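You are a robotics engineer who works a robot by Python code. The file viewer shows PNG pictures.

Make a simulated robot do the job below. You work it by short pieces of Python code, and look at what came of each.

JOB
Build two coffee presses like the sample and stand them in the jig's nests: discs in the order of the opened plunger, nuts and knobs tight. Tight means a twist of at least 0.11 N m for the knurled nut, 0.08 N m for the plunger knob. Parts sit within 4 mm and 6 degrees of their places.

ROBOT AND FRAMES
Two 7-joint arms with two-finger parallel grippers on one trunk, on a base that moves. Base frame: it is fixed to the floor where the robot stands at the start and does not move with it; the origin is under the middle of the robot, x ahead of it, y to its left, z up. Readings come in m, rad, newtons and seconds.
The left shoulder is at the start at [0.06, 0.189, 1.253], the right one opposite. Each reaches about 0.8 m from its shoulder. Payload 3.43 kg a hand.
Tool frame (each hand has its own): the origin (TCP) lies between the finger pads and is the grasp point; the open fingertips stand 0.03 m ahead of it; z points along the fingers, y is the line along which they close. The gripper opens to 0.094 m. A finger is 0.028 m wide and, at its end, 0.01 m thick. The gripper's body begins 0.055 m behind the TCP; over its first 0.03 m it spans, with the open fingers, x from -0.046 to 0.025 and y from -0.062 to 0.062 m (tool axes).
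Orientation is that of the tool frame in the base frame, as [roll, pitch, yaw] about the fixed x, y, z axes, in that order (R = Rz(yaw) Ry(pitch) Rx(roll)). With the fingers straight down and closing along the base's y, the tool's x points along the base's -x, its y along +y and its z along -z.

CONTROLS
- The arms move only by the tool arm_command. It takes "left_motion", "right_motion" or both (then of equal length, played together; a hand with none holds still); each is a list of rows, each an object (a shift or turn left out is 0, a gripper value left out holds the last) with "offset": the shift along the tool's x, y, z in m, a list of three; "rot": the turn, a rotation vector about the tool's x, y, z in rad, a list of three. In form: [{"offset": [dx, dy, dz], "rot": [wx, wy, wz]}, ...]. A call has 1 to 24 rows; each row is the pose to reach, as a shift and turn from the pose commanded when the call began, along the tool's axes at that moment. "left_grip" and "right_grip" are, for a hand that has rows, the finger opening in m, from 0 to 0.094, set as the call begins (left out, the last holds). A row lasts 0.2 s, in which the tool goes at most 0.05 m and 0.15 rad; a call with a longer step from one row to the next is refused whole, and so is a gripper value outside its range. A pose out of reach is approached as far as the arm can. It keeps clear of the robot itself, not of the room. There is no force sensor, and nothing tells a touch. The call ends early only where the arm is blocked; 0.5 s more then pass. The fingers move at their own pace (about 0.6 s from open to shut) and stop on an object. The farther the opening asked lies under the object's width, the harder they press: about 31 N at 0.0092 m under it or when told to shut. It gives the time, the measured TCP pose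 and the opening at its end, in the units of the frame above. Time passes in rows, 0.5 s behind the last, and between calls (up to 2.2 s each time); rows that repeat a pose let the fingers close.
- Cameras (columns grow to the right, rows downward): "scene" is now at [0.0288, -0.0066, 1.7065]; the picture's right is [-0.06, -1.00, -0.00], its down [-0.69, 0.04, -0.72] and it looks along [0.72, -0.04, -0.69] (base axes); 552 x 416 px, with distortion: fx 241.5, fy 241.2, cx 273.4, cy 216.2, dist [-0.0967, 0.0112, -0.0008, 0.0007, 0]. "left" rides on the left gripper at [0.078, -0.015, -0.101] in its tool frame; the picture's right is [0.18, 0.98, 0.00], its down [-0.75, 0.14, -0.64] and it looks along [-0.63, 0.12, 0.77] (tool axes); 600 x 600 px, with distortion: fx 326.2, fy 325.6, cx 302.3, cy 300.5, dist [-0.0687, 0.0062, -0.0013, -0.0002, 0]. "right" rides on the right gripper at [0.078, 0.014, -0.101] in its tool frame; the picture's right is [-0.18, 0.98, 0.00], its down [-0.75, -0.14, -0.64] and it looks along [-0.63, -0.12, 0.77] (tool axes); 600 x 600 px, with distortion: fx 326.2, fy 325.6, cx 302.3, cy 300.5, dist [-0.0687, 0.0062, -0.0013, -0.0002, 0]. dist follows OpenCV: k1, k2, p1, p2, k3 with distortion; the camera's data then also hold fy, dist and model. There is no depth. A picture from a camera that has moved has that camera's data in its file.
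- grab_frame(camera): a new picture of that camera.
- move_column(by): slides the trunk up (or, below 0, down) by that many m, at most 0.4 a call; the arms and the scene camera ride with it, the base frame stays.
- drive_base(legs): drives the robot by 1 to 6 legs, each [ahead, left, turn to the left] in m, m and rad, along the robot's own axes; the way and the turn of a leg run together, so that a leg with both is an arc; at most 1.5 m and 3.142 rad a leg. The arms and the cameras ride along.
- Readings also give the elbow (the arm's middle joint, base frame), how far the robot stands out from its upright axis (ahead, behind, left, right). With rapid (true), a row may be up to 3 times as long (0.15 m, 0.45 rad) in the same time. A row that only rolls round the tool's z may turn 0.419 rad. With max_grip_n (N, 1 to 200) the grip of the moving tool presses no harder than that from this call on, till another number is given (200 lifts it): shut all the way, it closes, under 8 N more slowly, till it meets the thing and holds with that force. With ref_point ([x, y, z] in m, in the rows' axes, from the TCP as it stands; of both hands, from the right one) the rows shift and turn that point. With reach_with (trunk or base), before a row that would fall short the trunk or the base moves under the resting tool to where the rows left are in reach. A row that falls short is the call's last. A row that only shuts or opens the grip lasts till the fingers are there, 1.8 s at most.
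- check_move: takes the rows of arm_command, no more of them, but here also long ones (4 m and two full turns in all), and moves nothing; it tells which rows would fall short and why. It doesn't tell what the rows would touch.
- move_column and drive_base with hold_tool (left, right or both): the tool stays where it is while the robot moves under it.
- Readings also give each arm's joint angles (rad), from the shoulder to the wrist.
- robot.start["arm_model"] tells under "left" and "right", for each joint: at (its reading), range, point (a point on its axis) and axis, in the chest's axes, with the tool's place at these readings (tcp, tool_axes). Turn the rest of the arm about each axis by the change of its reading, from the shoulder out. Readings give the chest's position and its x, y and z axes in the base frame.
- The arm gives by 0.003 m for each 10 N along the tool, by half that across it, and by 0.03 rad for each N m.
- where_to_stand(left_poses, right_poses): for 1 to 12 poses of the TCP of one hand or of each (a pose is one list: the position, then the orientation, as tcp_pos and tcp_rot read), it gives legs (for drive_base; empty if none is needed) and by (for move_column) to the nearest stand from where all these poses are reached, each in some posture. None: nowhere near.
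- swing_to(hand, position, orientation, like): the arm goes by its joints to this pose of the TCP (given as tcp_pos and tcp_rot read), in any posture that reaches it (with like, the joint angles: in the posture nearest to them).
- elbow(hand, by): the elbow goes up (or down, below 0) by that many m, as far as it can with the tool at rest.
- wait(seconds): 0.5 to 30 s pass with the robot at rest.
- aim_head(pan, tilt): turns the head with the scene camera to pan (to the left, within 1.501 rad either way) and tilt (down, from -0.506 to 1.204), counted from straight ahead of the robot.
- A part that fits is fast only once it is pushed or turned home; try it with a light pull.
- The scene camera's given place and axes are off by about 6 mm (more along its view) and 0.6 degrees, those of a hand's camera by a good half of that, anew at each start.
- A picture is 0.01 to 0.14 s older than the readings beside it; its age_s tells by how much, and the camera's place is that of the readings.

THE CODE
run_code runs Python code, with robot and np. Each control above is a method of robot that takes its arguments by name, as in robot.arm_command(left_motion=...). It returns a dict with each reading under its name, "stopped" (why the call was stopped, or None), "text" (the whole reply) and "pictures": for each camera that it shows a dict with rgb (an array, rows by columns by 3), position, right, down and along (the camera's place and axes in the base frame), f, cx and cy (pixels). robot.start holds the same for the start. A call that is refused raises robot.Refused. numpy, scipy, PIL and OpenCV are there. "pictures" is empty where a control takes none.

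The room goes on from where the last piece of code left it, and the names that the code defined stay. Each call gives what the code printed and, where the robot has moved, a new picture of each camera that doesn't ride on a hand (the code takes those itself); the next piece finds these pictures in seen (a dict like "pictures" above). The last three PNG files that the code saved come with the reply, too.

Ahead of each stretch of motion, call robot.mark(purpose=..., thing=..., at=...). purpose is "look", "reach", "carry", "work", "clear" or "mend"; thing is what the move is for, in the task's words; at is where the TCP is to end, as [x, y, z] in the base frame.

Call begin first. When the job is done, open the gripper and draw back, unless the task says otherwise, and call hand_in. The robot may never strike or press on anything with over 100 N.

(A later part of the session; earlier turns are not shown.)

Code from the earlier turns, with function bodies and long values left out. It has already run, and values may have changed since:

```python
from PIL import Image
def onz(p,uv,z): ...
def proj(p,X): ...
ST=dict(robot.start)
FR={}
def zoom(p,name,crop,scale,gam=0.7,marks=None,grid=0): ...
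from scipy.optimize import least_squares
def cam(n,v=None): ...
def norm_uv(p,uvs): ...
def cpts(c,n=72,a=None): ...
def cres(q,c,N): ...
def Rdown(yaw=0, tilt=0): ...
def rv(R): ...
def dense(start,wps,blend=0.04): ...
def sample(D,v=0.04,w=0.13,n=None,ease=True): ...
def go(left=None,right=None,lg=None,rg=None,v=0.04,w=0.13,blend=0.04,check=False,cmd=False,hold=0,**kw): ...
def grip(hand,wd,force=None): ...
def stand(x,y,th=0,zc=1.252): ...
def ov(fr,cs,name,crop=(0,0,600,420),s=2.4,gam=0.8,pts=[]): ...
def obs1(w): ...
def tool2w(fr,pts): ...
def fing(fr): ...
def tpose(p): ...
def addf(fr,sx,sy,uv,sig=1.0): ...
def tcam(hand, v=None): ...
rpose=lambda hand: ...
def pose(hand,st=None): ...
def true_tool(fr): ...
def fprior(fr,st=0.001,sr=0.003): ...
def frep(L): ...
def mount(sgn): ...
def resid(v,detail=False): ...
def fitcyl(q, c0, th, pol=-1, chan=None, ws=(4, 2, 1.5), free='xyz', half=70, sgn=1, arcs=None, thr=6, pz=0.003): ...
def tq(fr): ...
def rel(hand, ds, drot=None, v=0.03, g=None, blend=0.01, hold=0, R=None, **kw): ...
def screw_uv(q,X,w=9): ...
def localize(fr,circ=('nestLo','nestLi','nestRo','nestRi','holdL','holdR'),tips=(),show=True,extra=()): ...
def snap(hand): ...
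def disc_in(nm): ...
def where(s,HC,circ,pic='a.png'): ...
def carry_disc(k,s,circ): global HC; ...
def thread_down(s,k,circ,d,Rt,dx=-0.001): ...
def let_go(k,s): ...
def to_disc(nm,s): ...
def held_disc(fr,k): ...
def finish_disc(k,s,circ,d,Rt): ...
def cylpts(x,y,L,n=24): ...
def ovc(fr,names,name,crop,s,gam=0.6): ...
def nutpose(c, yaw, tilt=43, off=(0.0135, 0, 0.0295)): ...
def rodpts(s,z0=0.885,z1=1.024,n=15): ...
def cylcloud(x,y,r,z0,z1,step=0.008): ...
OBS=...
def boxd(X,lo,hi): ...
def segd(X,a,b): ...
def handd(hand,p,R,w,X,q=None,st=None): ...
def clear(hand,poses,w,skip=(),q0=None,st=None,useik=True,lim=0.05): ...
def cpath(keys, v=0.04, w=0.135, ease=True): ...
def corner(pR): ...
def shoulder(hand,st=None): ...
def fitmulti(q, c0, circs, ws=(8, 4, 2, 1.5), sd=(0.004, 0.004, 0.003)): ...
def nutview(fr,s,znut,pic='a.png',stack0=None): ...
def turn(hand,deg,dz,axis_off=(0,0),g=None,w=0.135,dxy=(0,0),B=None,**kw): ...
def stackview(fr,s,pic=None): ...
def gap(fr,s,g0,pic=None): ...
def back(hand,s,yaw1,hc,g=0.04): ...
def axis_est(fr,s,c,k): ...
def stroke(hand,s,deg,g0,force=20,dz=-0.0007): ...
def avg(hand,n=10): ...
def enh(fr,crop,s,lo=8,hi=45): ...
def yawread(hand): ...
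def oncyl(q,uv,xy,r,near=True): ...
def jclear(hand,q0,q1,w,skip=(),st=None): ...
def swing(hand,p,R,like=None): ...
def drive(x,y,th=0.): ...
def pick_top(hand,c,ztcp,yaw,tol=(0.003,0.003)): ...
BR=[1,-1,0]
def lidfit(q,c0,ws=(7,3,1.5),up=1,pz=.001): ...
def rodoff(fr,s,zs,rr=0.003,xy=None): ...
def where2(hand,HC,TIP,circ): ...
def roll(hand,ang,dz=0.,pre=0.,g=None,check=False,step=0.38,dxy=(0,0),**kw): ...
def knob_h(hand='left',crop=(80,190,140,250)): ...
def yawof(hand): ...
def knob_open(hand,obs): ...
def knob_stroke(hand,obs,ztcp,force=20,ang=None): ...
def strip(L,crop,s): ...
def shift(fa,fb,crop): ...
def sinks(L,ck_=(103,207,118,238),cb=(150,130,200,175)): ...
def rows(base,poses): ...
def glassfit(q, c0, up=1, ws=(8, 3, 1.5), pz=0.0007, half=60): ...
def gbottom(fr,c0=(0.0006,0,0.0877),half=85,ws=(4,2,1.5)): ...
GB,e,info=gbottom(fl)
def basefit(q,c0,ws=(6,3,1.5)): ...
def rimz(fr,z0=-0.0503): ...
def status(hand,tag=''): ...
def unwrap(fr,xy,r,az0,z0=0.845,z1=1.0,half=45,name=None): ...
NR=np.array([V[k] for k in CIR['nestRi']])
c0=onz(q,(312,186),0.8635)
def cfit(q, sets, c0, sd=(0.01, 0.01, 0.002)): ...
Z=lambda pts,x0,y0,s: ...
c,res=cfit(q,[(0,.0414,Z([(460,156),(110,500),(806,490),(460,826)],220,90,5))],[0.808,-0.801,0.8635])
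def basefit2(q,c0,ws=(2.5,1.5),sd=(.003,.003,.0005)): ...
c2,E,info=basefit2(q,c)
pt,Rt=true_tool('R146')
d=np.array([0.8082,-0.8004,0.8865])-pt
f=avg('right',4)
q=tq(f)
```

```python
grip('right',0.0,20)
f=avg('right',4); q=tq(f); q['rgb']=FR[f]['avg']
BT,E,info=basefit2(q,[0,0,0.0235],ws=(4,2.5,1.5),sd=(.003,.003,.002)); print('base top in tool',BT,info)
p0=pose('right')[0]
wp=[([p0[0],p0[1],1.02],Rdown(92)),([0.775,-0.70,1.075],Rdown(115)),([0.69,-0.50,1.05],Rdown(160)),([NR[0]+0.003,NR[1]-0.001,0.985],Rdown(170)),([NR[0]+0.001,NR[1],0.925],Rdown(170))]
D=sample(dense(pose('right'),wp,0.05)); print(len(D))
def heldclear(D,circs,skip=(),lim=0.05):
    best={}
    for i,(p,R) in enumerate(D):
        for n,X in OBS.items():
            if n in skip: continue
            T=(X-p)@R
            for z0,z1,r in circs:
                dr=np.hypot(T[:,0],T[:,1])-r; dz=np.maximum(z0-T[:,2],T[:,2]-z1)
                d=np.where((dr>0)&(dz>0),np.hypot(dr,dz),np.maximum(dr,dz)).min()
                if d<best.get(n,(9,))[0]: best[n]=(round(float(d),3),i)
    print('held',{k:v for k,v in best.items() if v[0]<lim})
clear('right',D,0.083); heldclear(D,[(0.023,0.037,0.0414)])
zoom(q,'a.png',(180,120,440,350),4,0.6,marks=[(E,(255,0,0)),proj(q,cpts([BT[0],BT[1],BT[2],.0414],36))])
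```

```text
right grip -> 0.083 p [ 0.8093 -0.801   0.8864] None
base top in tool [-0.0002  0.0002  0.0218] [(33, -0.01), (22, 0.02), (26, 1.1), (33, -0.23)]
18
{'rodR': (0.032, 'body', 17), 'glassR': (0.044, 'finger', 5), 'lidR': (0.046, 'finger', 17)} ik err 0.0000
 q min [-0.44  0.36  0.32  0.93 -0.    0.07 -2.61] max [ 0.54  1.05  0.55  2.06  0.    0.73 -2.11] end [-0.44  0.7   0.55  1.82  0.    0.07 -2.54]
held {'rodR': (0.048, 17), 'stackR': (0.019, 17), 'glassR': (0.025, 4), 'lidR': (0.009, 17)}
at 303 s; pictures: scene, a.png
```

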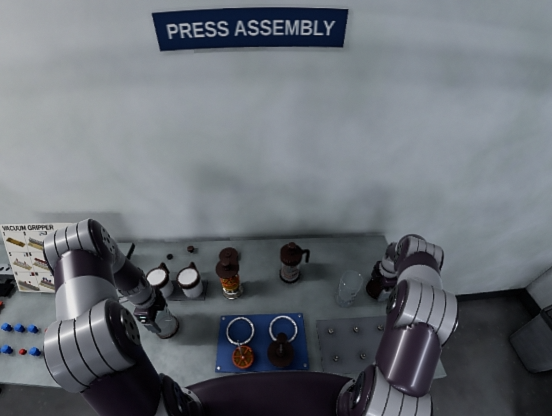

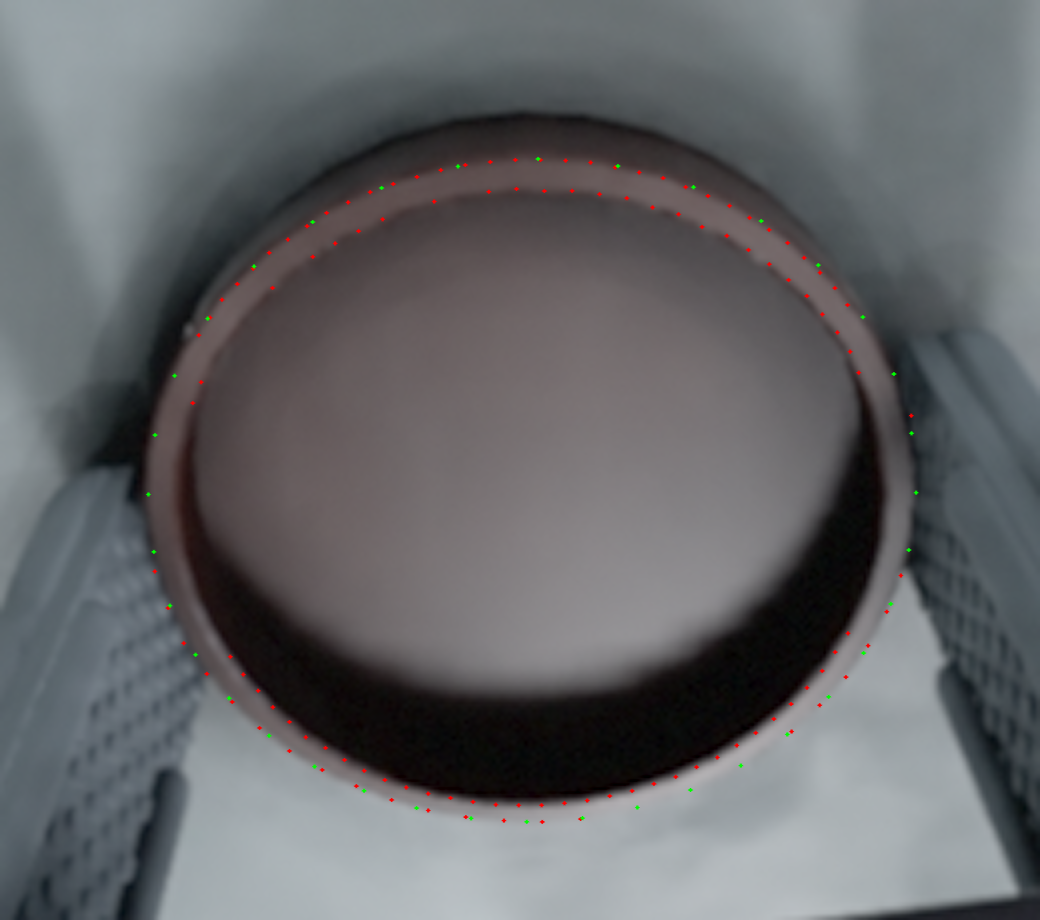

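```python
wp=[([p0[0],p0[1],1.035],Rdown(92)),([0.775,-0.70,1.08],Rdown(115)),([0.69,-0.50,1.05],Rdown(160)),([NR[0]+0.004,NR[1]-0.001,1.0],Rdown(170)),([NR[0]+0.002,NR[1],0.95],Rdown(170))]
robot.mark(purpose='carry',thing='base into the right nest',at=[NR[0],NR[1],0.8945])
go(right=wp,blend=0.05)
f=avg('right',4); q=tq(f); q['rgb']=FR[f]['avg']
BT2,E,info=basefit2(q,BT,ws=(2.5,1.5),sd=(.002,.002,.001)); print('base top in tool',BT2,info)
pt,Rt=localize(f,circ=('nestRo','nestRi')); print(pt,rv(Rt@Rdown(170).T))
ov(f,['nestRo','nestRi'],'a.png',s=2)
```

```text
right t=308.1 p [ 0.6751 -0.416   0.9495] err mm [-3.  -0.2 -0.5] rot mrad [-1. -3.  5.] w 0.0829 q [-0.445, 0.368, 0.96, 1.587, -0.014, 0.223, -2.515]
["right joints allow a turn about the tool's z of: [5.411, -0.524]"]
base top in tool [-0.0001 -0.0002  0.0223] [(31, -0.09), (21, 0.22), (30, 0.61), (24, -0.83)]
R149 loc: screws 0 [] edges [27] corr [-0.5 -0.  -0.4  0.3 -0.8 -0.3]
[ 0.6756 -0.4155  0.9497] [-0.0007 -0.0039  0.0046]
at 308 s; pictures: scene, a.png
```

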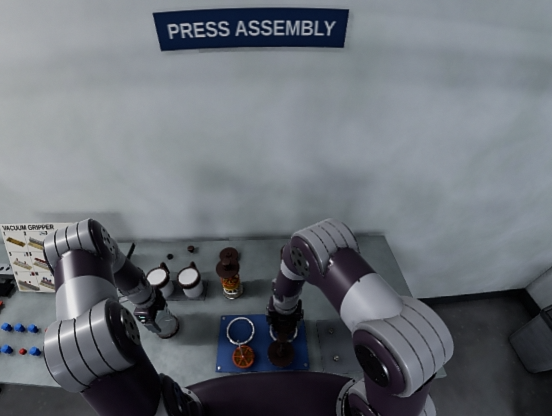

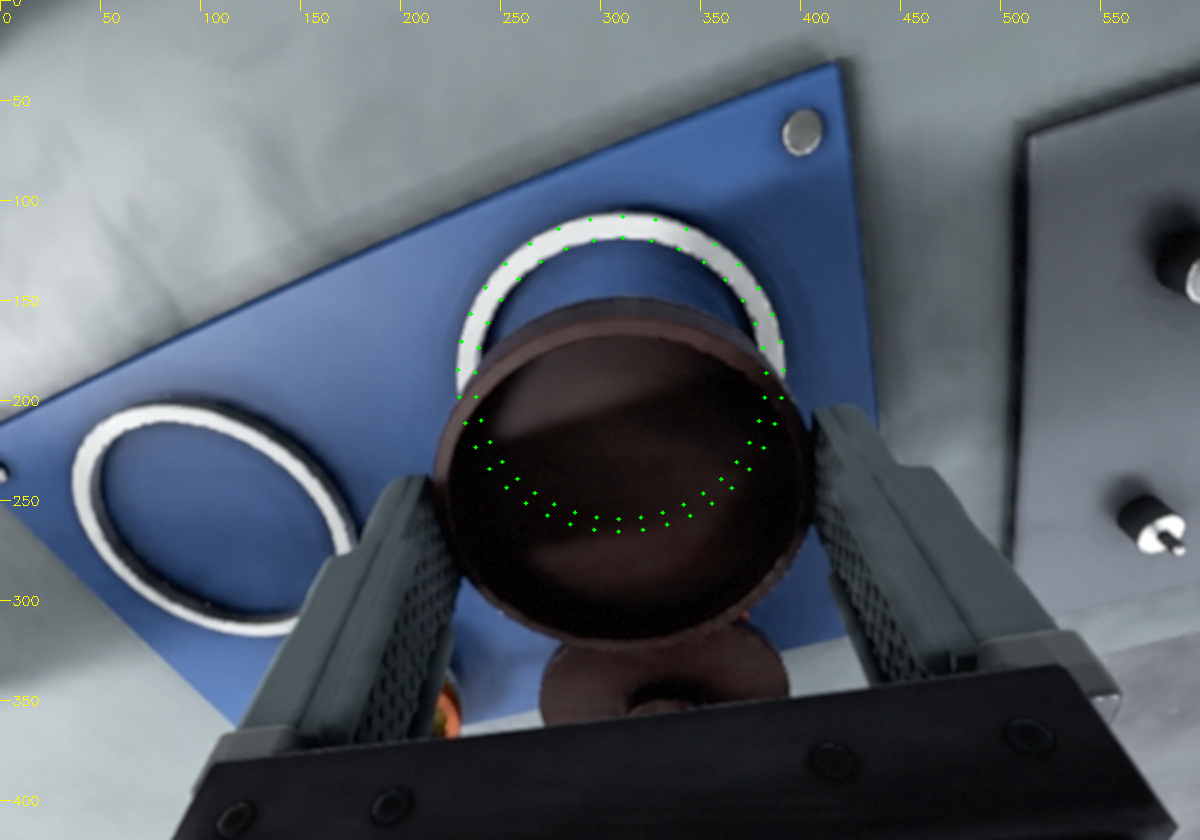

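```python
d=np.array([NR[0]+0.0003,NR[1],0.9040])-pt
rel('right',[d],R=Rt,v=0.025)
f=avg('right',4); pt,Rt=localize(f,circ=('nestRi','nestLo','nestLi')); print(pt,rv(Rt@Rdown(170).T),'base bottom',pt+Rt@[0,0,0.036])
q=dict(FR[f]); FR[f]['rgb']=FR[f]['avg'].astype(np.uint8)
ov(f,['nestRo','nestRi','nestLo','nestLi'],'a.png',s=2.4,crop=(0,50,500,380),gam=0.6)
```

```text
right t=309.2 p [ 0.6768 -0.4151  0.9027] err mm [ 0.9  1.1 -1.1] rot mrad [-2.  1. -1.] w 0.0829 q [-0.442, 0.524, 0.984, 1.478, -0.021, 0.15, -2.512]
["right joints allow a turn about the tool's z of: [5.411, -0.524]"]
R150 loc: screws 0 [] edges [12, 20, 25] corr [ 0.1  0.4 -1.5  0.8 -1.2  1.8]
[ 0.6775 -0.4154  0.904 ] [-0.0032 -0.0039  0.0017] base bottom [ 0.6776 -0.4155  0.868 ]
at 309 s; pictures: scene, a.png
```

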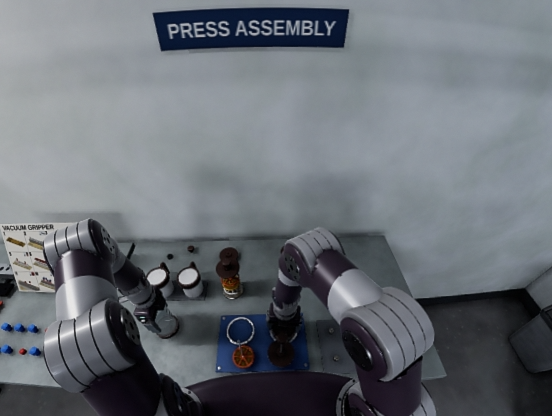

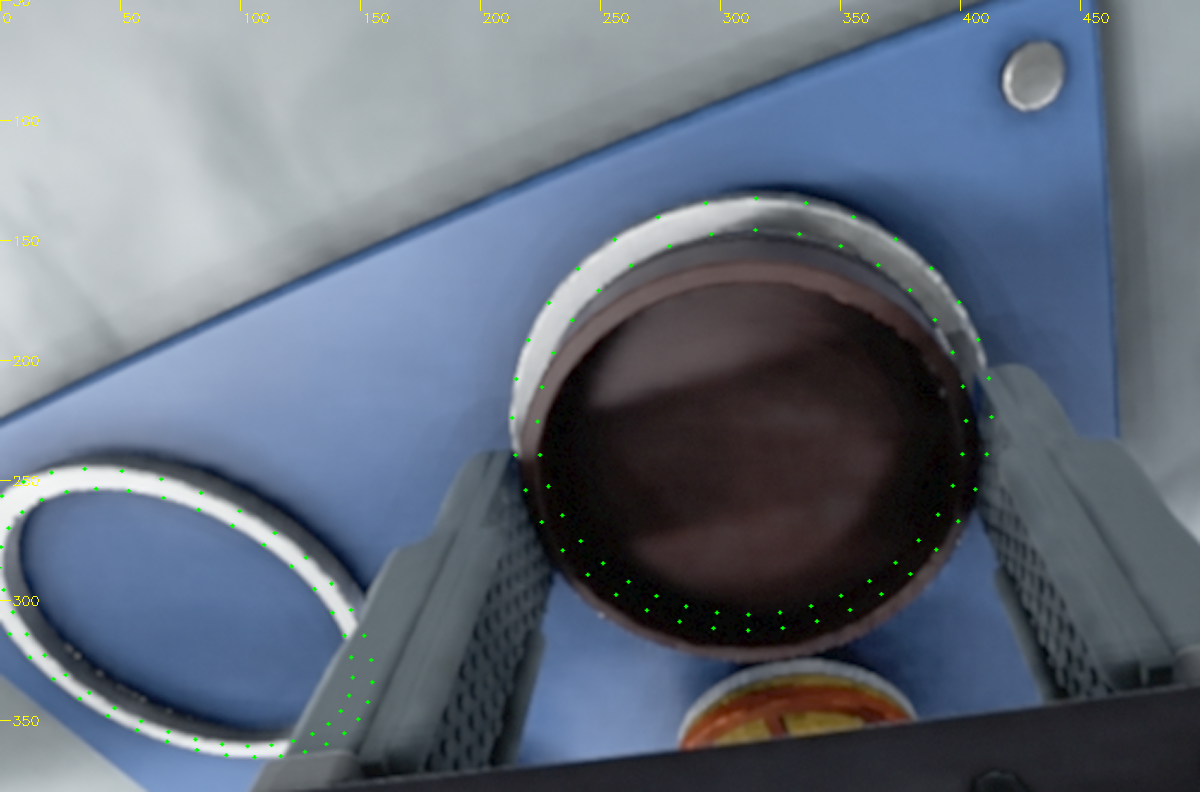

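```python
rel('right',[[-0.0011,-0.0003,-0.001],[-0.0011,-0.0003,-0.0092]],R=Rt,v=0.004,blend=0.001)
f=avg('right',4); pt,Rt=localize(f,circ=('nestLo','nestLi')); print(pt,rv(Rt@Rdown(170).T),'base bottom',pt+Rt@[0,0,0.036],rpose('right')[0])
q=tq(f); q['rgb']=FR[f]['avg']
BT2,E,info=basefit2(q,BT,ws=(2.5,1.5),sd=(.002,.002,.001)); print('base top in tool',BT2,info)
FR[f]['rgb']=FR[f]['avg'].astype(np.uint8)
ov(f,['nestRo','nestLo','nestLi'],'a.png',s=2.4,crop=(0,50,500,380),gam=0.6)
```

```text
right t=310.5 p [ 0.674  -0.4165  0.8944] err mm [-1.7 -1.1  0.9] rot mrad [3. 0. 3.] w 0.083 q [-0.443, 0.55, 0.993, 1.463, -0.023, 0.133, -2.508]
["right joints allow a turn about the tool's z of: [5.411, -0.524]"]
R151 loc: screws 0 [] edges [16, 21] corr [-1.2 -0.4 -0.8  1.5 -1.6  1.7]
[ 0.6754 -0.4155  0.8947] [-0.0011 -0.0049  0.0023] base bottom [ 0.6756 -0.4155  0.8587] [ 0.6748 -0.416   0.8955]
base top in tool [-0.0003 -0.0002  0.022 ] [(31, 0.08), (21, -0.09), (21, 0.71), (24, -0.3)]
at 310 s; pictures: scene, a.png
```

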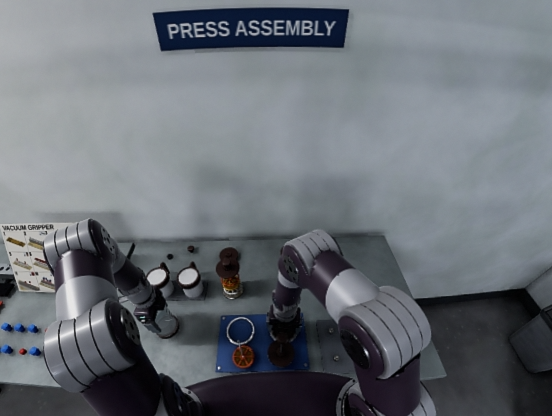

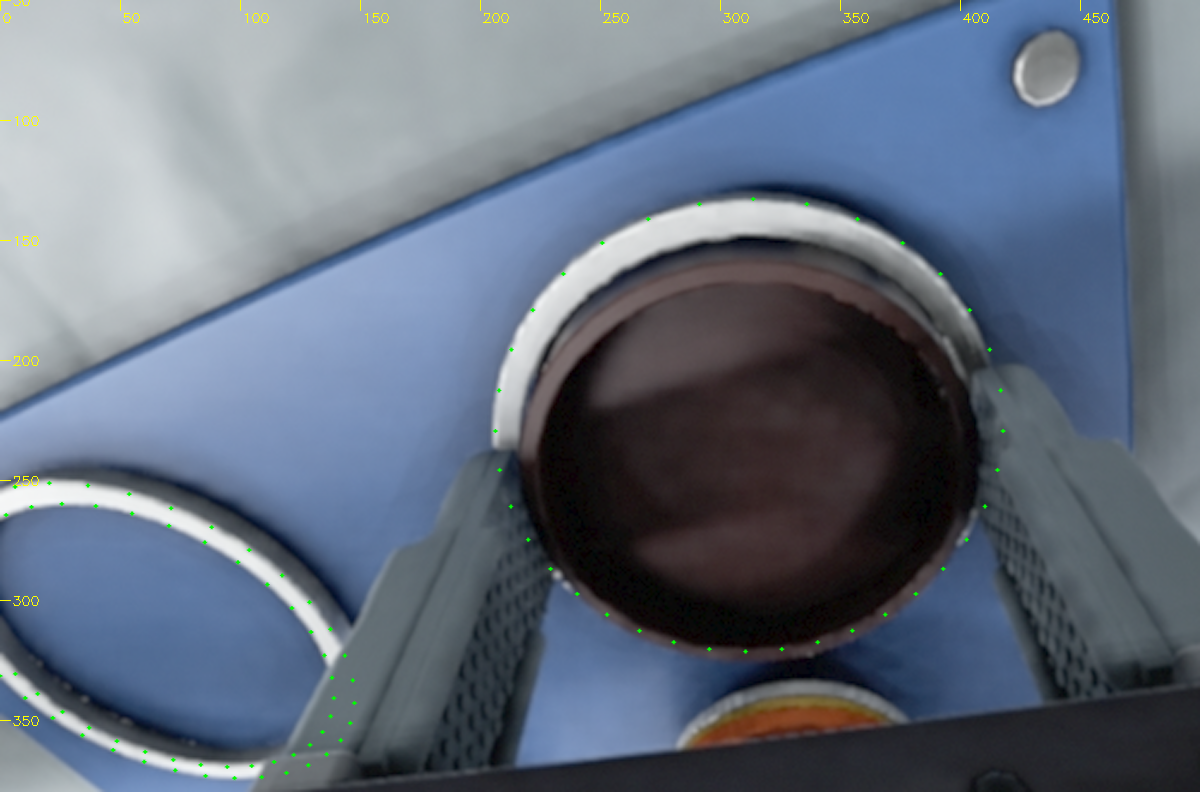

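```python
pr=pose('right')[0]; pl=pose('left')[0]
wr=[([pr[0]+0.003,pr[1],0.99],Rdown(170)),([0.675,-0.52,1.07],Rdown(140,8)),([0.659,-0.631,1.07],Rdown(85,30))]
wl=[([0.70,-0.005,1.0],Rdown(-92)),([0.695,-0.14,1.02],Rdown(-115)),([0.685,-0.33,1.02],Rdown(-170)),([NR[0]+0.004,NR[1]+0.002,1.01],Rdown(-184)),([NR[0]+0.001,NR[1],0.975],Rdown(-184))]
Dr=dense(pose('right'),wr,0.04); Dl=dense(pose('left'),wl,0.04); n=max(len(sample(Dr)),len(sample(Dl))); print(len(sample(Dr)),len(sample(Dl)))
Sr=sample(Dr,n=n); Sl=sample(Dl,n=n)
clear('right',Sr,0.094); clear('left',Sl,0.078); heldclear(Sl,[(-0.05,0.0877,0.038)])
print([round(float(np.linalg.norm(a[0][:2]-b[0][:2])),3) for a,b in zip(Sr,Sl)])
```

```text
16 16
{'rodR': (0.029, 'wrist', 0), 'lidR': (0.045, 'finger', 0)} ik err 0.0000
 q min [-0.43  0.18  0.59  1.52  0.    0.16 -2.71] max [ 0.61  0.5   0.96  1.95  0.67  0.78 -2.54] end [ 0.61  0.29  0.59  1.89  0.67  0.78 -2.68]
{'rodR': (0.031, 'body', 15)} ik err 0.0000
 q min [-0.7   0.34  0.4   1.67 -0.01  0.26 -2.5 ] max [ 0.49  0.69  0.66  1.97 -0.    0.38 -2.07] end [-0.7   0.69  0.41  1.72 -0.01  0.33 -2.5 ]
held {'rodR': (0.04, 15), 'stackR': (0.022, 15), 'lidR': (0.012, 15)}
[0.413, 0.383, 0.355, 0.34, 0.33, 0.325, 0.32, 0.311, 0.301, 0.29, 0.279, 0.265, 0.244, 0.22, 0.213, 0.216]
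at 310 s; pictures: none, as the robot has not moved
```

```python
robot.mark(purpose='clear',thing='base in the right nest',at=[pr[0],pr[1],0.895])
grip('right',0.092)
robot.mark(purpose='carry',thing='glass into the base in the right nest',at=[NR[0],NR[1],0.950])
go(left=wl,right=wr,blend=0.04)
f=avg('left',5); r_=avg('right',5)
for k in (f,r_): FR[k]['rgb']=FR[k]['avg'].round().astype(np.uint8)
pt,Rt=localize(f,circ=('nestLo','nestLi')); print(f,pt,rv(Rt@Rdown(-184).T),'glass bottom',pt+Rt@GB)
ov(f,['nestRo','nestLo','nestLi'],'a.png',s=2,gam=0.7)
localize(r_,circ=('nestLo','nestLi'))
ov(r_,['nestRo','nestLo','nestLi'],'b.png',s=2,gam=0.7)
```

```text
right grip -> 0.092 p [ 0.6738 -0.4165  0.8947] None
left t=315.3 p [ 0.6766 -0.4162  0.9759] err mm [-0.5 -0.4  0.9] rot mrad [-3.  1.  5.] w 0.0773 q [-0.696, 0.552, 0.635, 1.574, 0.009, 0.377, -2.52]
right t=315.3 p [ 0.6611 -0.6313  1.0699] err mm [ 2.1 -0.3 -0.1] rot mrad [ 3.  1. -2.] w 0.092 q [0.604, 0.145, 0.815, 1.742, 0.635, 0.826, -2.618]
["left joints allow a turn about the tool's z of: [0.349, -5.411]", "right joints allow a turn about the tool's z of: [5.76, -0.524]"]
L152 loc: screws 2 [ 0.3 -0.4  0.3  0.4] edges [26, 33] corr [ 0.5  0.1 -3.2  2.6  1.6  3.2]
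L152 [ 0.6789 -0.4166  0.9783] [-0.0058 -0.0015  0.0033] glass bottom [ 0.6799 -0.417   0.8906]
R153 loc: screws 2 [ 0.1  0.3 -0.8 -0.6] edges [7, 11] corr [-1.  -0.6 -1.2  2.6  0.3  1.2]
at 315 s; pictures: scene, a.png, b.png
```

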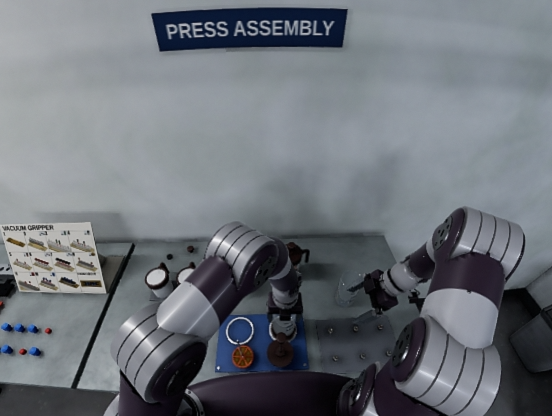

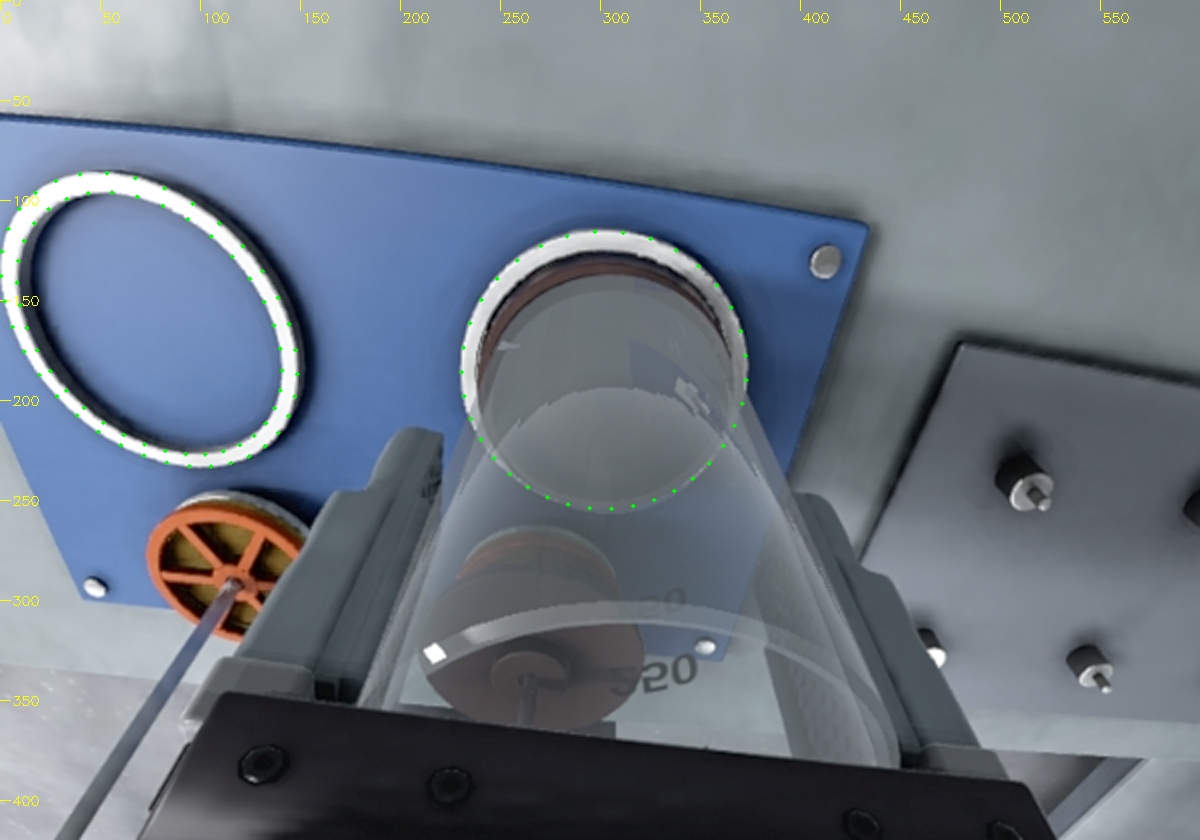

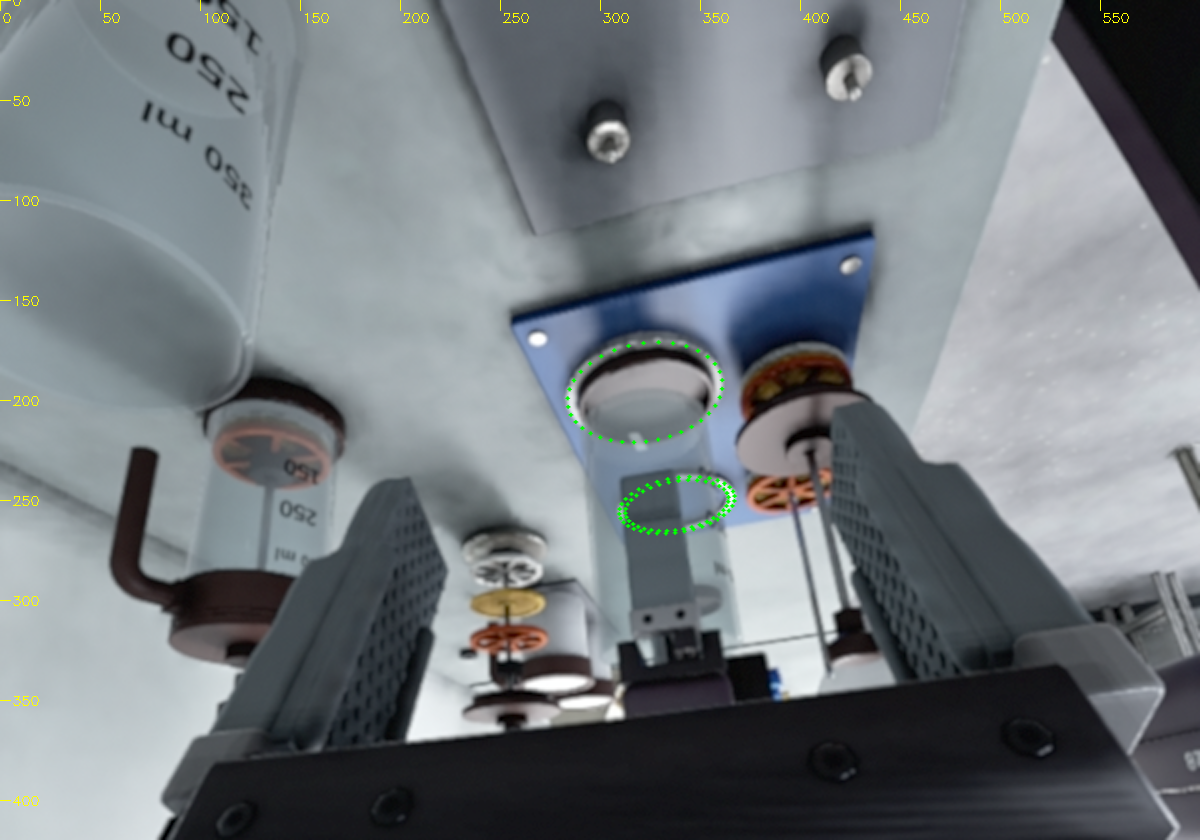

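```python
def glass_vs_base(f,r_=None,c0=None,hand='left',zb=0.872,show=True):
    q=cam(f); pt,Rt=true_tool(f)
    c0=np.array([NR[0],NR[1],zb]) if c0 is None else np.array(c0)
    cb,E,info=fitmulti(q,c0,[(0,.0414,'near',100,-1,BR,.7),(0,.0383,'near',50,1,None,2)],ws=(3,2,1.5),sd=(.002,.002,.0002))
    gb,E2,info2=gbottom(f,GB)
    g=pt+Rt@gb
    print('base',cb,info,'gb tool',gb,info2,'glass bottom',g,'base-glass mm',np.round((cb-g)*1e3,1))
    if show: zoom(FR[f],'a.png',(215,100,395,230),6,0.6,marks=[(E,(255,0,0)),(E2,(0,255,255)),proj(q,cpts([cb[0],cb[1],cb[2],.0414],36))])
    return cb,g
cb,g=glass_vs_base('L152')
q=cam('R153')
zoom(q,'b.png',(270,155,380,255),9,0.6,marks=[proj(q,cpts([cb[0],cb[1],cb[2],.0414],36)),(proj(q,cpts([g[0],g[1],g[2],.038],36)),(0,255,255)),(proj(q,cpts([g[0],g[1],g[2]+0.03,.038],36)),(255,255,0))])
```

```text
base [ 0.6757 -0.4159  0.872 ] [(26, -0.09), (20, 0.12)] gb tool [ 0.0007 -0.      0.0877] [(30, -0.06)] glass bottom [ 0.6797 -0.4172  0.8906] base-glass mm [ -4.    1.3 -18.6]
at 315 s; pictures: a.png, b.png
```

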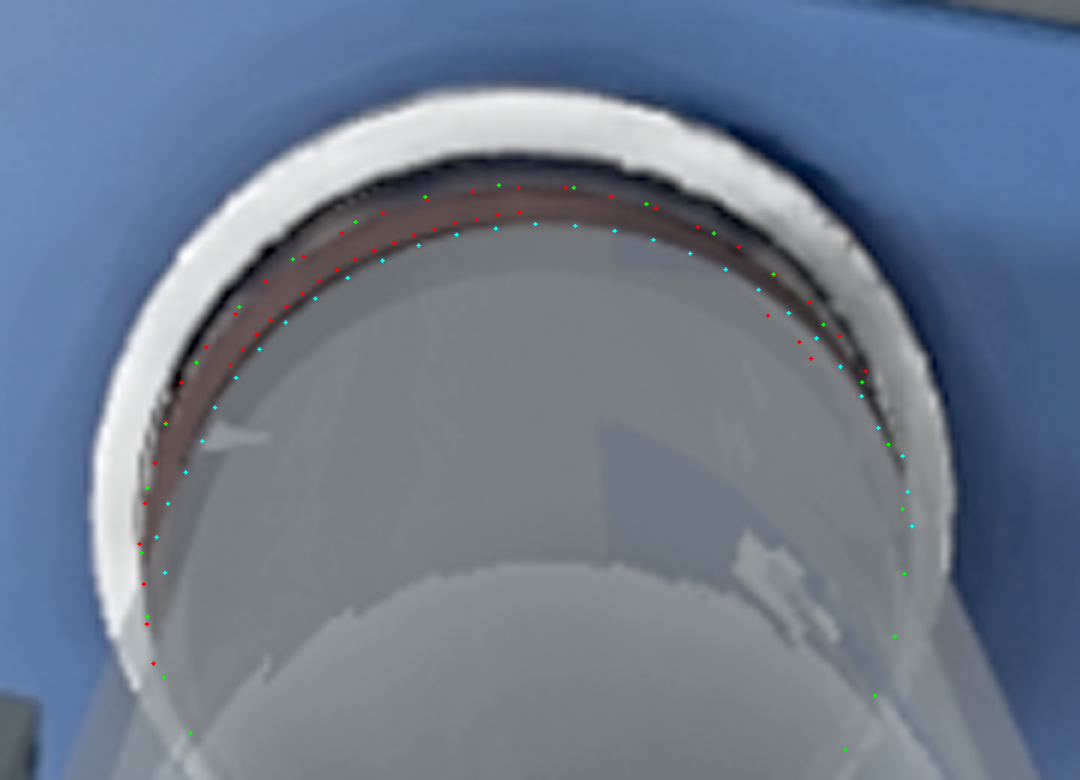

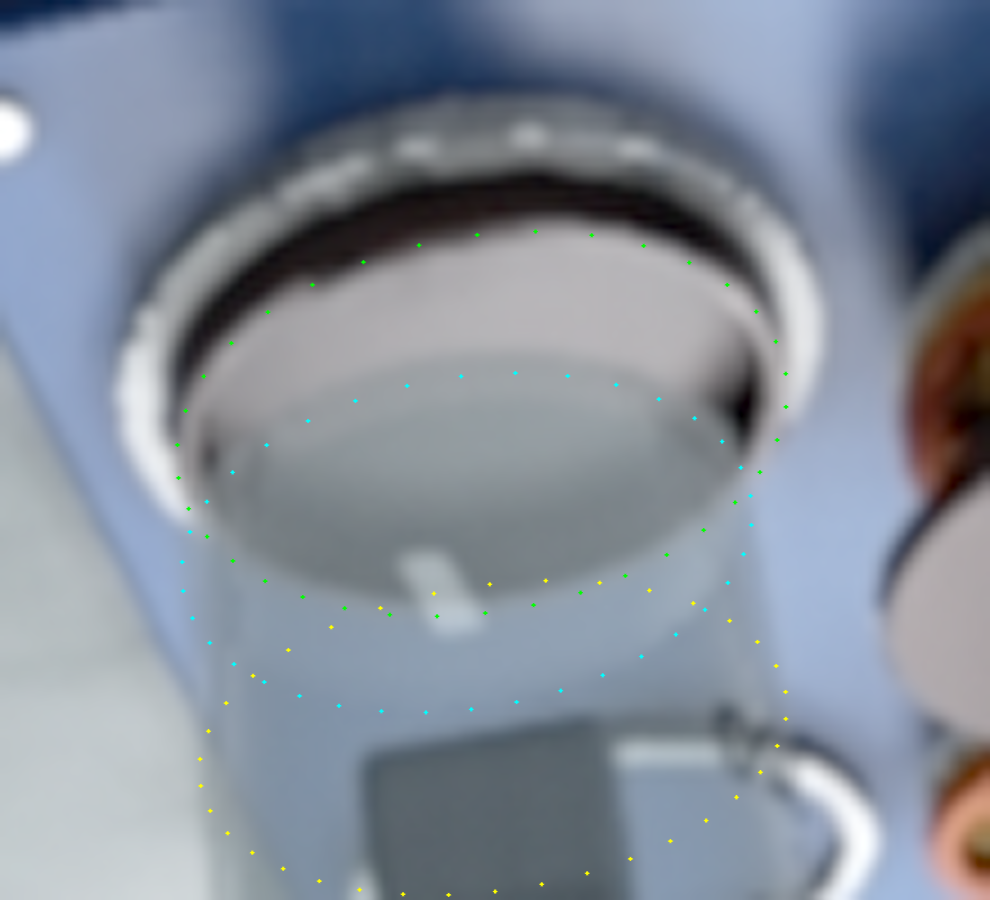

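```python
rel('left',[[-0.0027,0.001,-0.0145]],drot=[0.004,0.001,0],v=0.01)
f=avg('left',5); r_=avg('right',5)
for k in (f,r_): FR[k]['rgb']=FR[k]['avg'].round().astype(np.uint8)
pt,Rt=localize(f,circ=('nestLo','nestLi')); print(f,pt,rv(Rt@Rdown(-184).T))
cb,g=glass_vs_base(f)
localize(r_,circ=('nestRo',)); q=cam(r_)
zoom(q,'b.png',(270,155,380,255),9,0.6,marks=[proj(q,cpts([cb[0],cb[1],cb[2],.0414],36)),(proj(q,cpts([g[0],g[1],g[2],.038],36)),(0,255,255)),(proj(q,cpts([g[0],g[1],g[2]+0.03,.038],36)),(255,255,0))])
```

```text
left t=316.2 p [ 0.6742 -0.4171  0.962 ] err mm [ 0.3 -1.9  0.5] rot mrad [-4. -2. -1.] w 0.0773 q [-0.698, 0.581, 0.649, 1.562, 0.009, 0.349, -2.517]
["left joints allow a turn about the tool's z of: [0.349, -5.411]"]
L154 loc: screws 1 [ 0.3 -0.3] edges [19, 28] corr [-0.7 -0.3 -2.2  2.5 -2.3 -0.8]
L154 [ 0.676  -0.4159  0.9632] [ 0.0001 -0.0018  0.0033]
base [ 0.6752 -0.4154  0.872 ] [(30, 0.05), (3, -1.29)] gb tool [ 0.0008 -0.0002  0.0877] [(29, 0.0)] glass bottom [ 0.6769 -0.4157  0.8755] base-glass mm [-1.7  0.3 -3.5]
R155 loc: screws 2 [ 0.3  0.2 -0.5 -0.4] edges [6] corr [-0.5 -0.5 -1.3  3.7 -2.1  2.3]
at 316 s; pictures: scene, a.png, b.png
```

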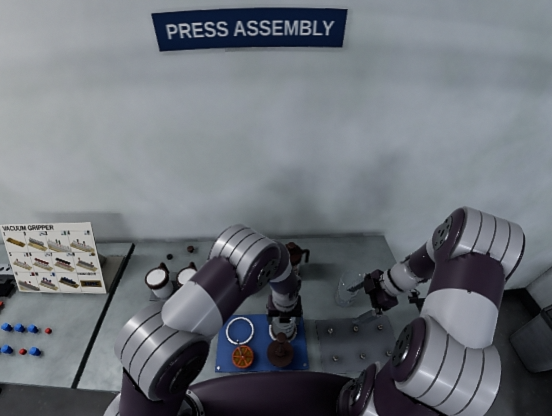

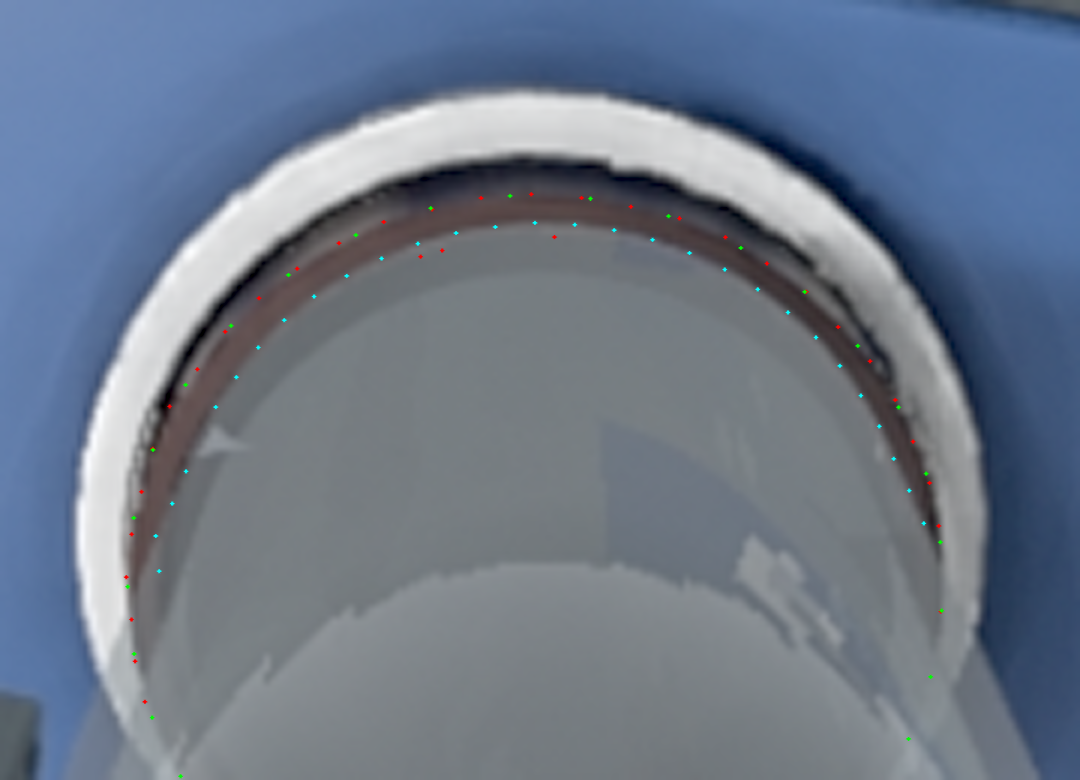

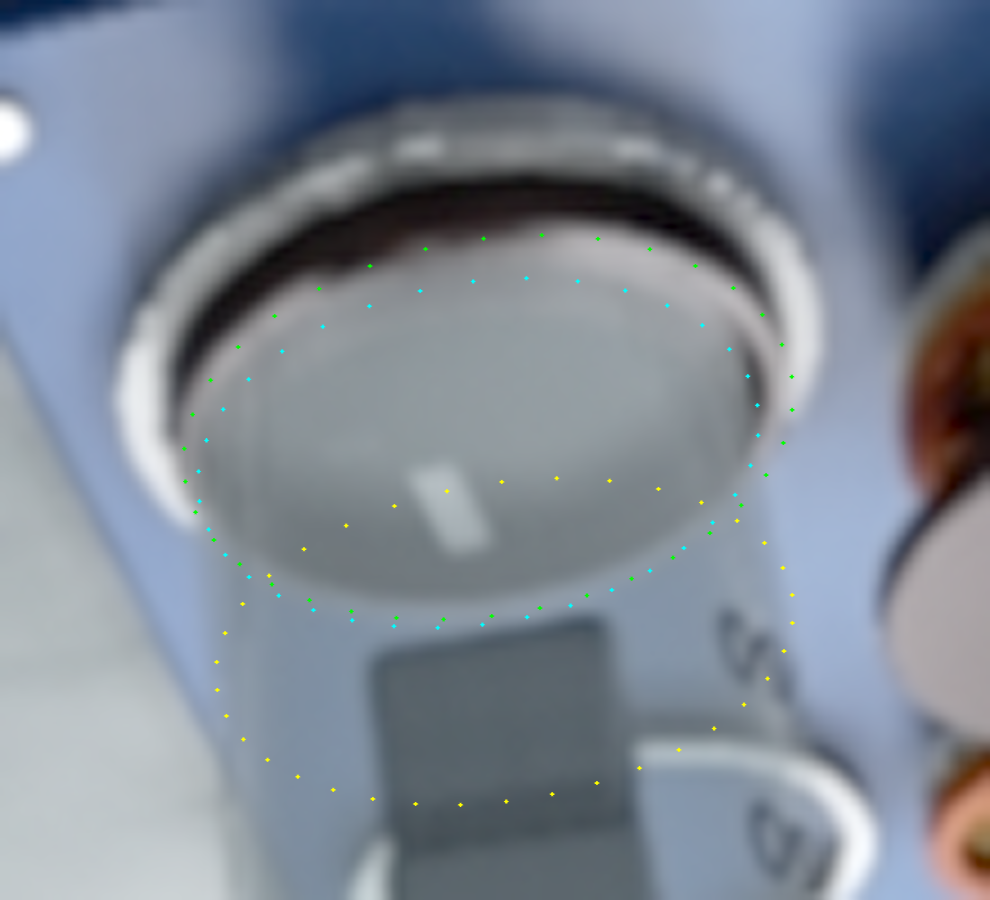

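```python
rel('left',[[-0.001,0.0002,-0.0008],[-0.001,0.0002,-0.0085]],v=0.004,blend=0.001)
f=avg('left',5); r_=avg('right',5)
for k in (f,r_): FR[k]['rgb']=FR[k]['avg'].round().astype(np.uint8)
pt,Rt=localize(f,circ=('nestLo','nestLi')); print(f,pt,rv(Rt@Rdown(-184).T),rpose('left')[0])
cb,g=glass_vs_base(f)
zoom(FR[r_],'b.png',(270,155,380,255),9,0.6)
```

```text
left t=317.3 p [ 0.6738 -0.4152  0.9547] err mm [0.6 1.7 1.3] rot mrad [1. 2. 1.] w 0.0773 q [-0.7, 0.602, 0.656, 1.55, 0.009, 0.332, -2.517]
["left joints allow a turn about the tool's z of: [0.349, -5.411]"]
L156 loc: screws 2 [ 0.3 -0.4  0.2  0.3] edges [17, 32] corr [ 0.3 -0.2 -2.3  2.7  2.   3.8]
L156 [ 0.6757 -0.4155  0.9561] [-0.0052 -0.0006  0.0034] [ 0.6745 -0.4137  0.9545]
base [ 0.6766 -0.416   0.872 ] [(29, -0.34), (28, 0.11)] gb tool [-0.0004  0.0005  0.0877] [(30, 0.02)] glass bottom [ 0.6753 -0.4164  0.8684] base-glass mm [1.3 0.4 3.6]
at 317 s; pictures: scene, a.png, b.png
```

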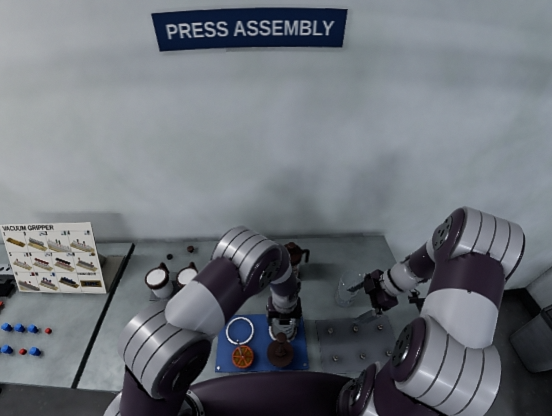

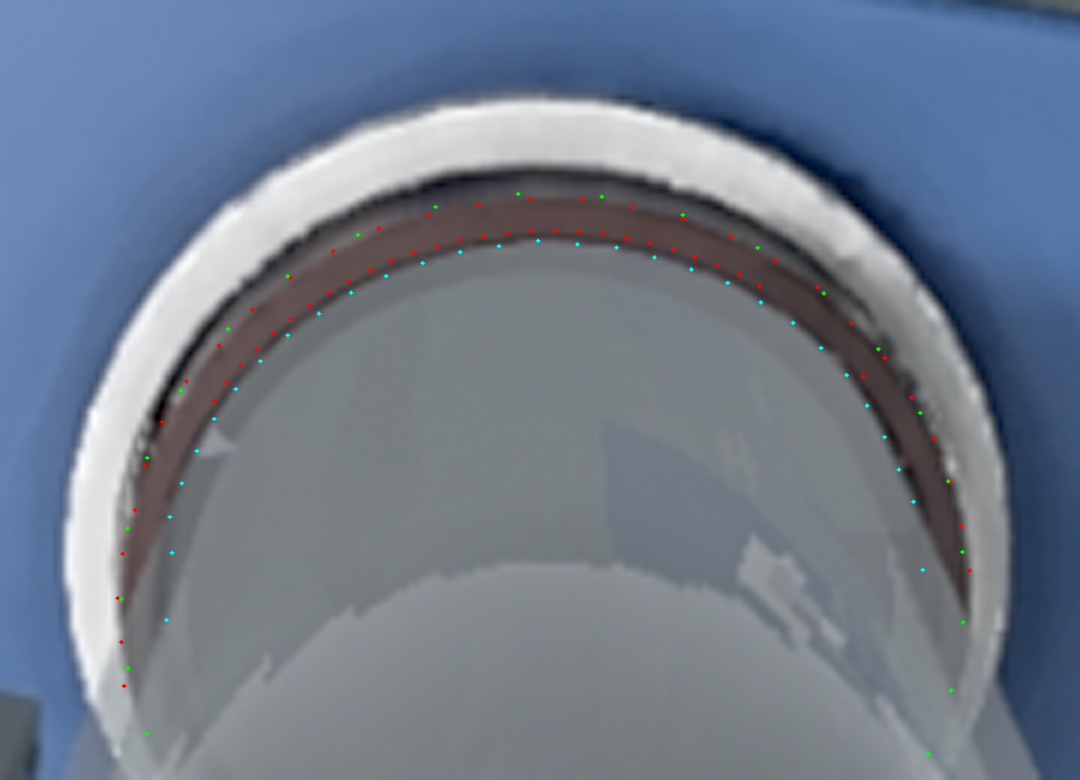

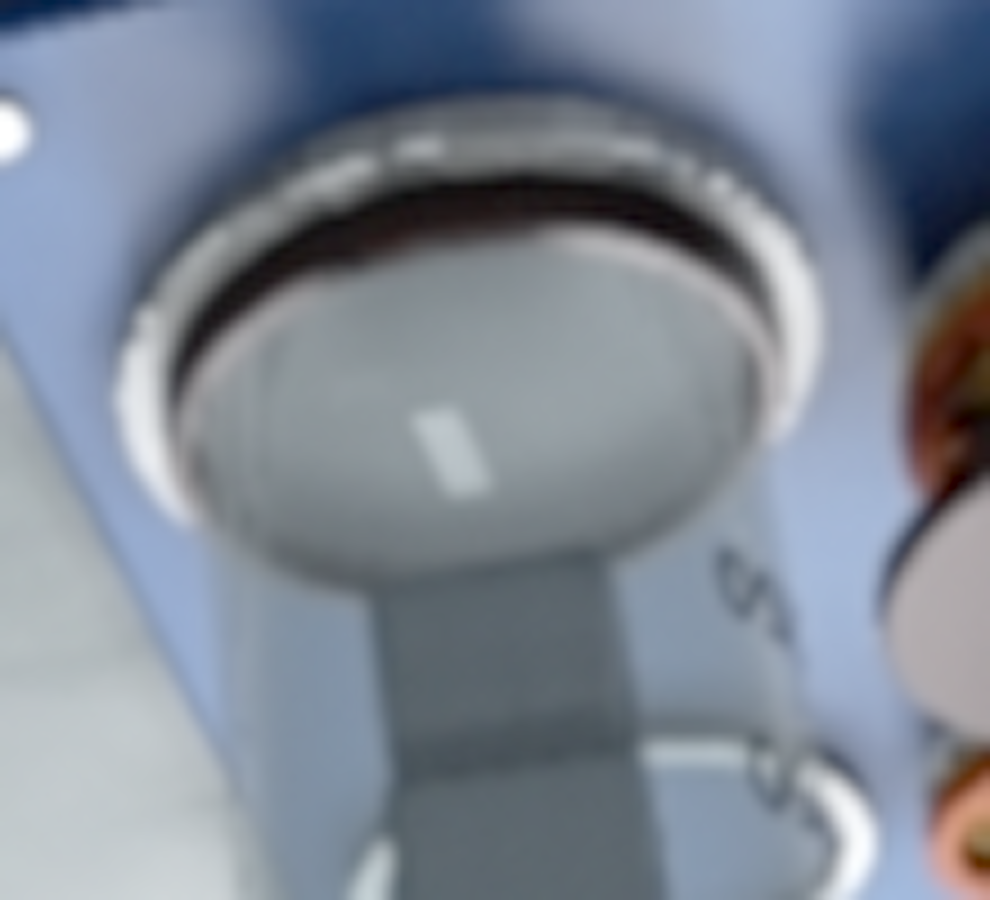

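```python
robot.mark(purpose='work',thing='glass: press home in the base',at=[0.6755,-0.4157,0.950])
rel('left',[[0,0,-0.0165]],v=0.004,hold=1)
f=avg('left',5); r_=avg('right',5)
for k in (f,r_): FR[k]['rgb']=FR[k]['avg'].round().astype(np.uint8)
pt,Rt=localize(f,circ=('nestLo','nestLi')); print(f,r_,pt,rv(Rt@Rdown(-184).T),rpose('left')[0],ST['chest position'])
zoom(FR[f],'a.png',(215,100,395,230),6,0.6)
zoom(FR[r_],'b.png',(270,155,380,255),9,0.6)
```

```text
left t=318.8 p [ 0.6759 -0.4159  0.9488] err mm [ 2.2 -0.7 10.6] rot mrad [ -1. -11.   0.] w 0.0772 q [-0.7, 0.621, 0.658, 1.534, -0.009, 0.318, -2.499]
["left joints allow a turn about the tool's z of: [0.349, -5.411]"]
L158 loc: screws 2 [ 0.3 -0.6  0.3  0.4] edges [16, 31] corr [-0.1  1.1 -2.5  0.7  3.6  3. ]
L158 R159 [ 0.6767 -0.4161  0.9514] [-0.0069 -0.0101  0.0051] [ 0.6748 -0.4159  0.9511] [0.3272, -0.3611, 1.2603]
at 319 s; pictures: scene, a.png, b.png
```

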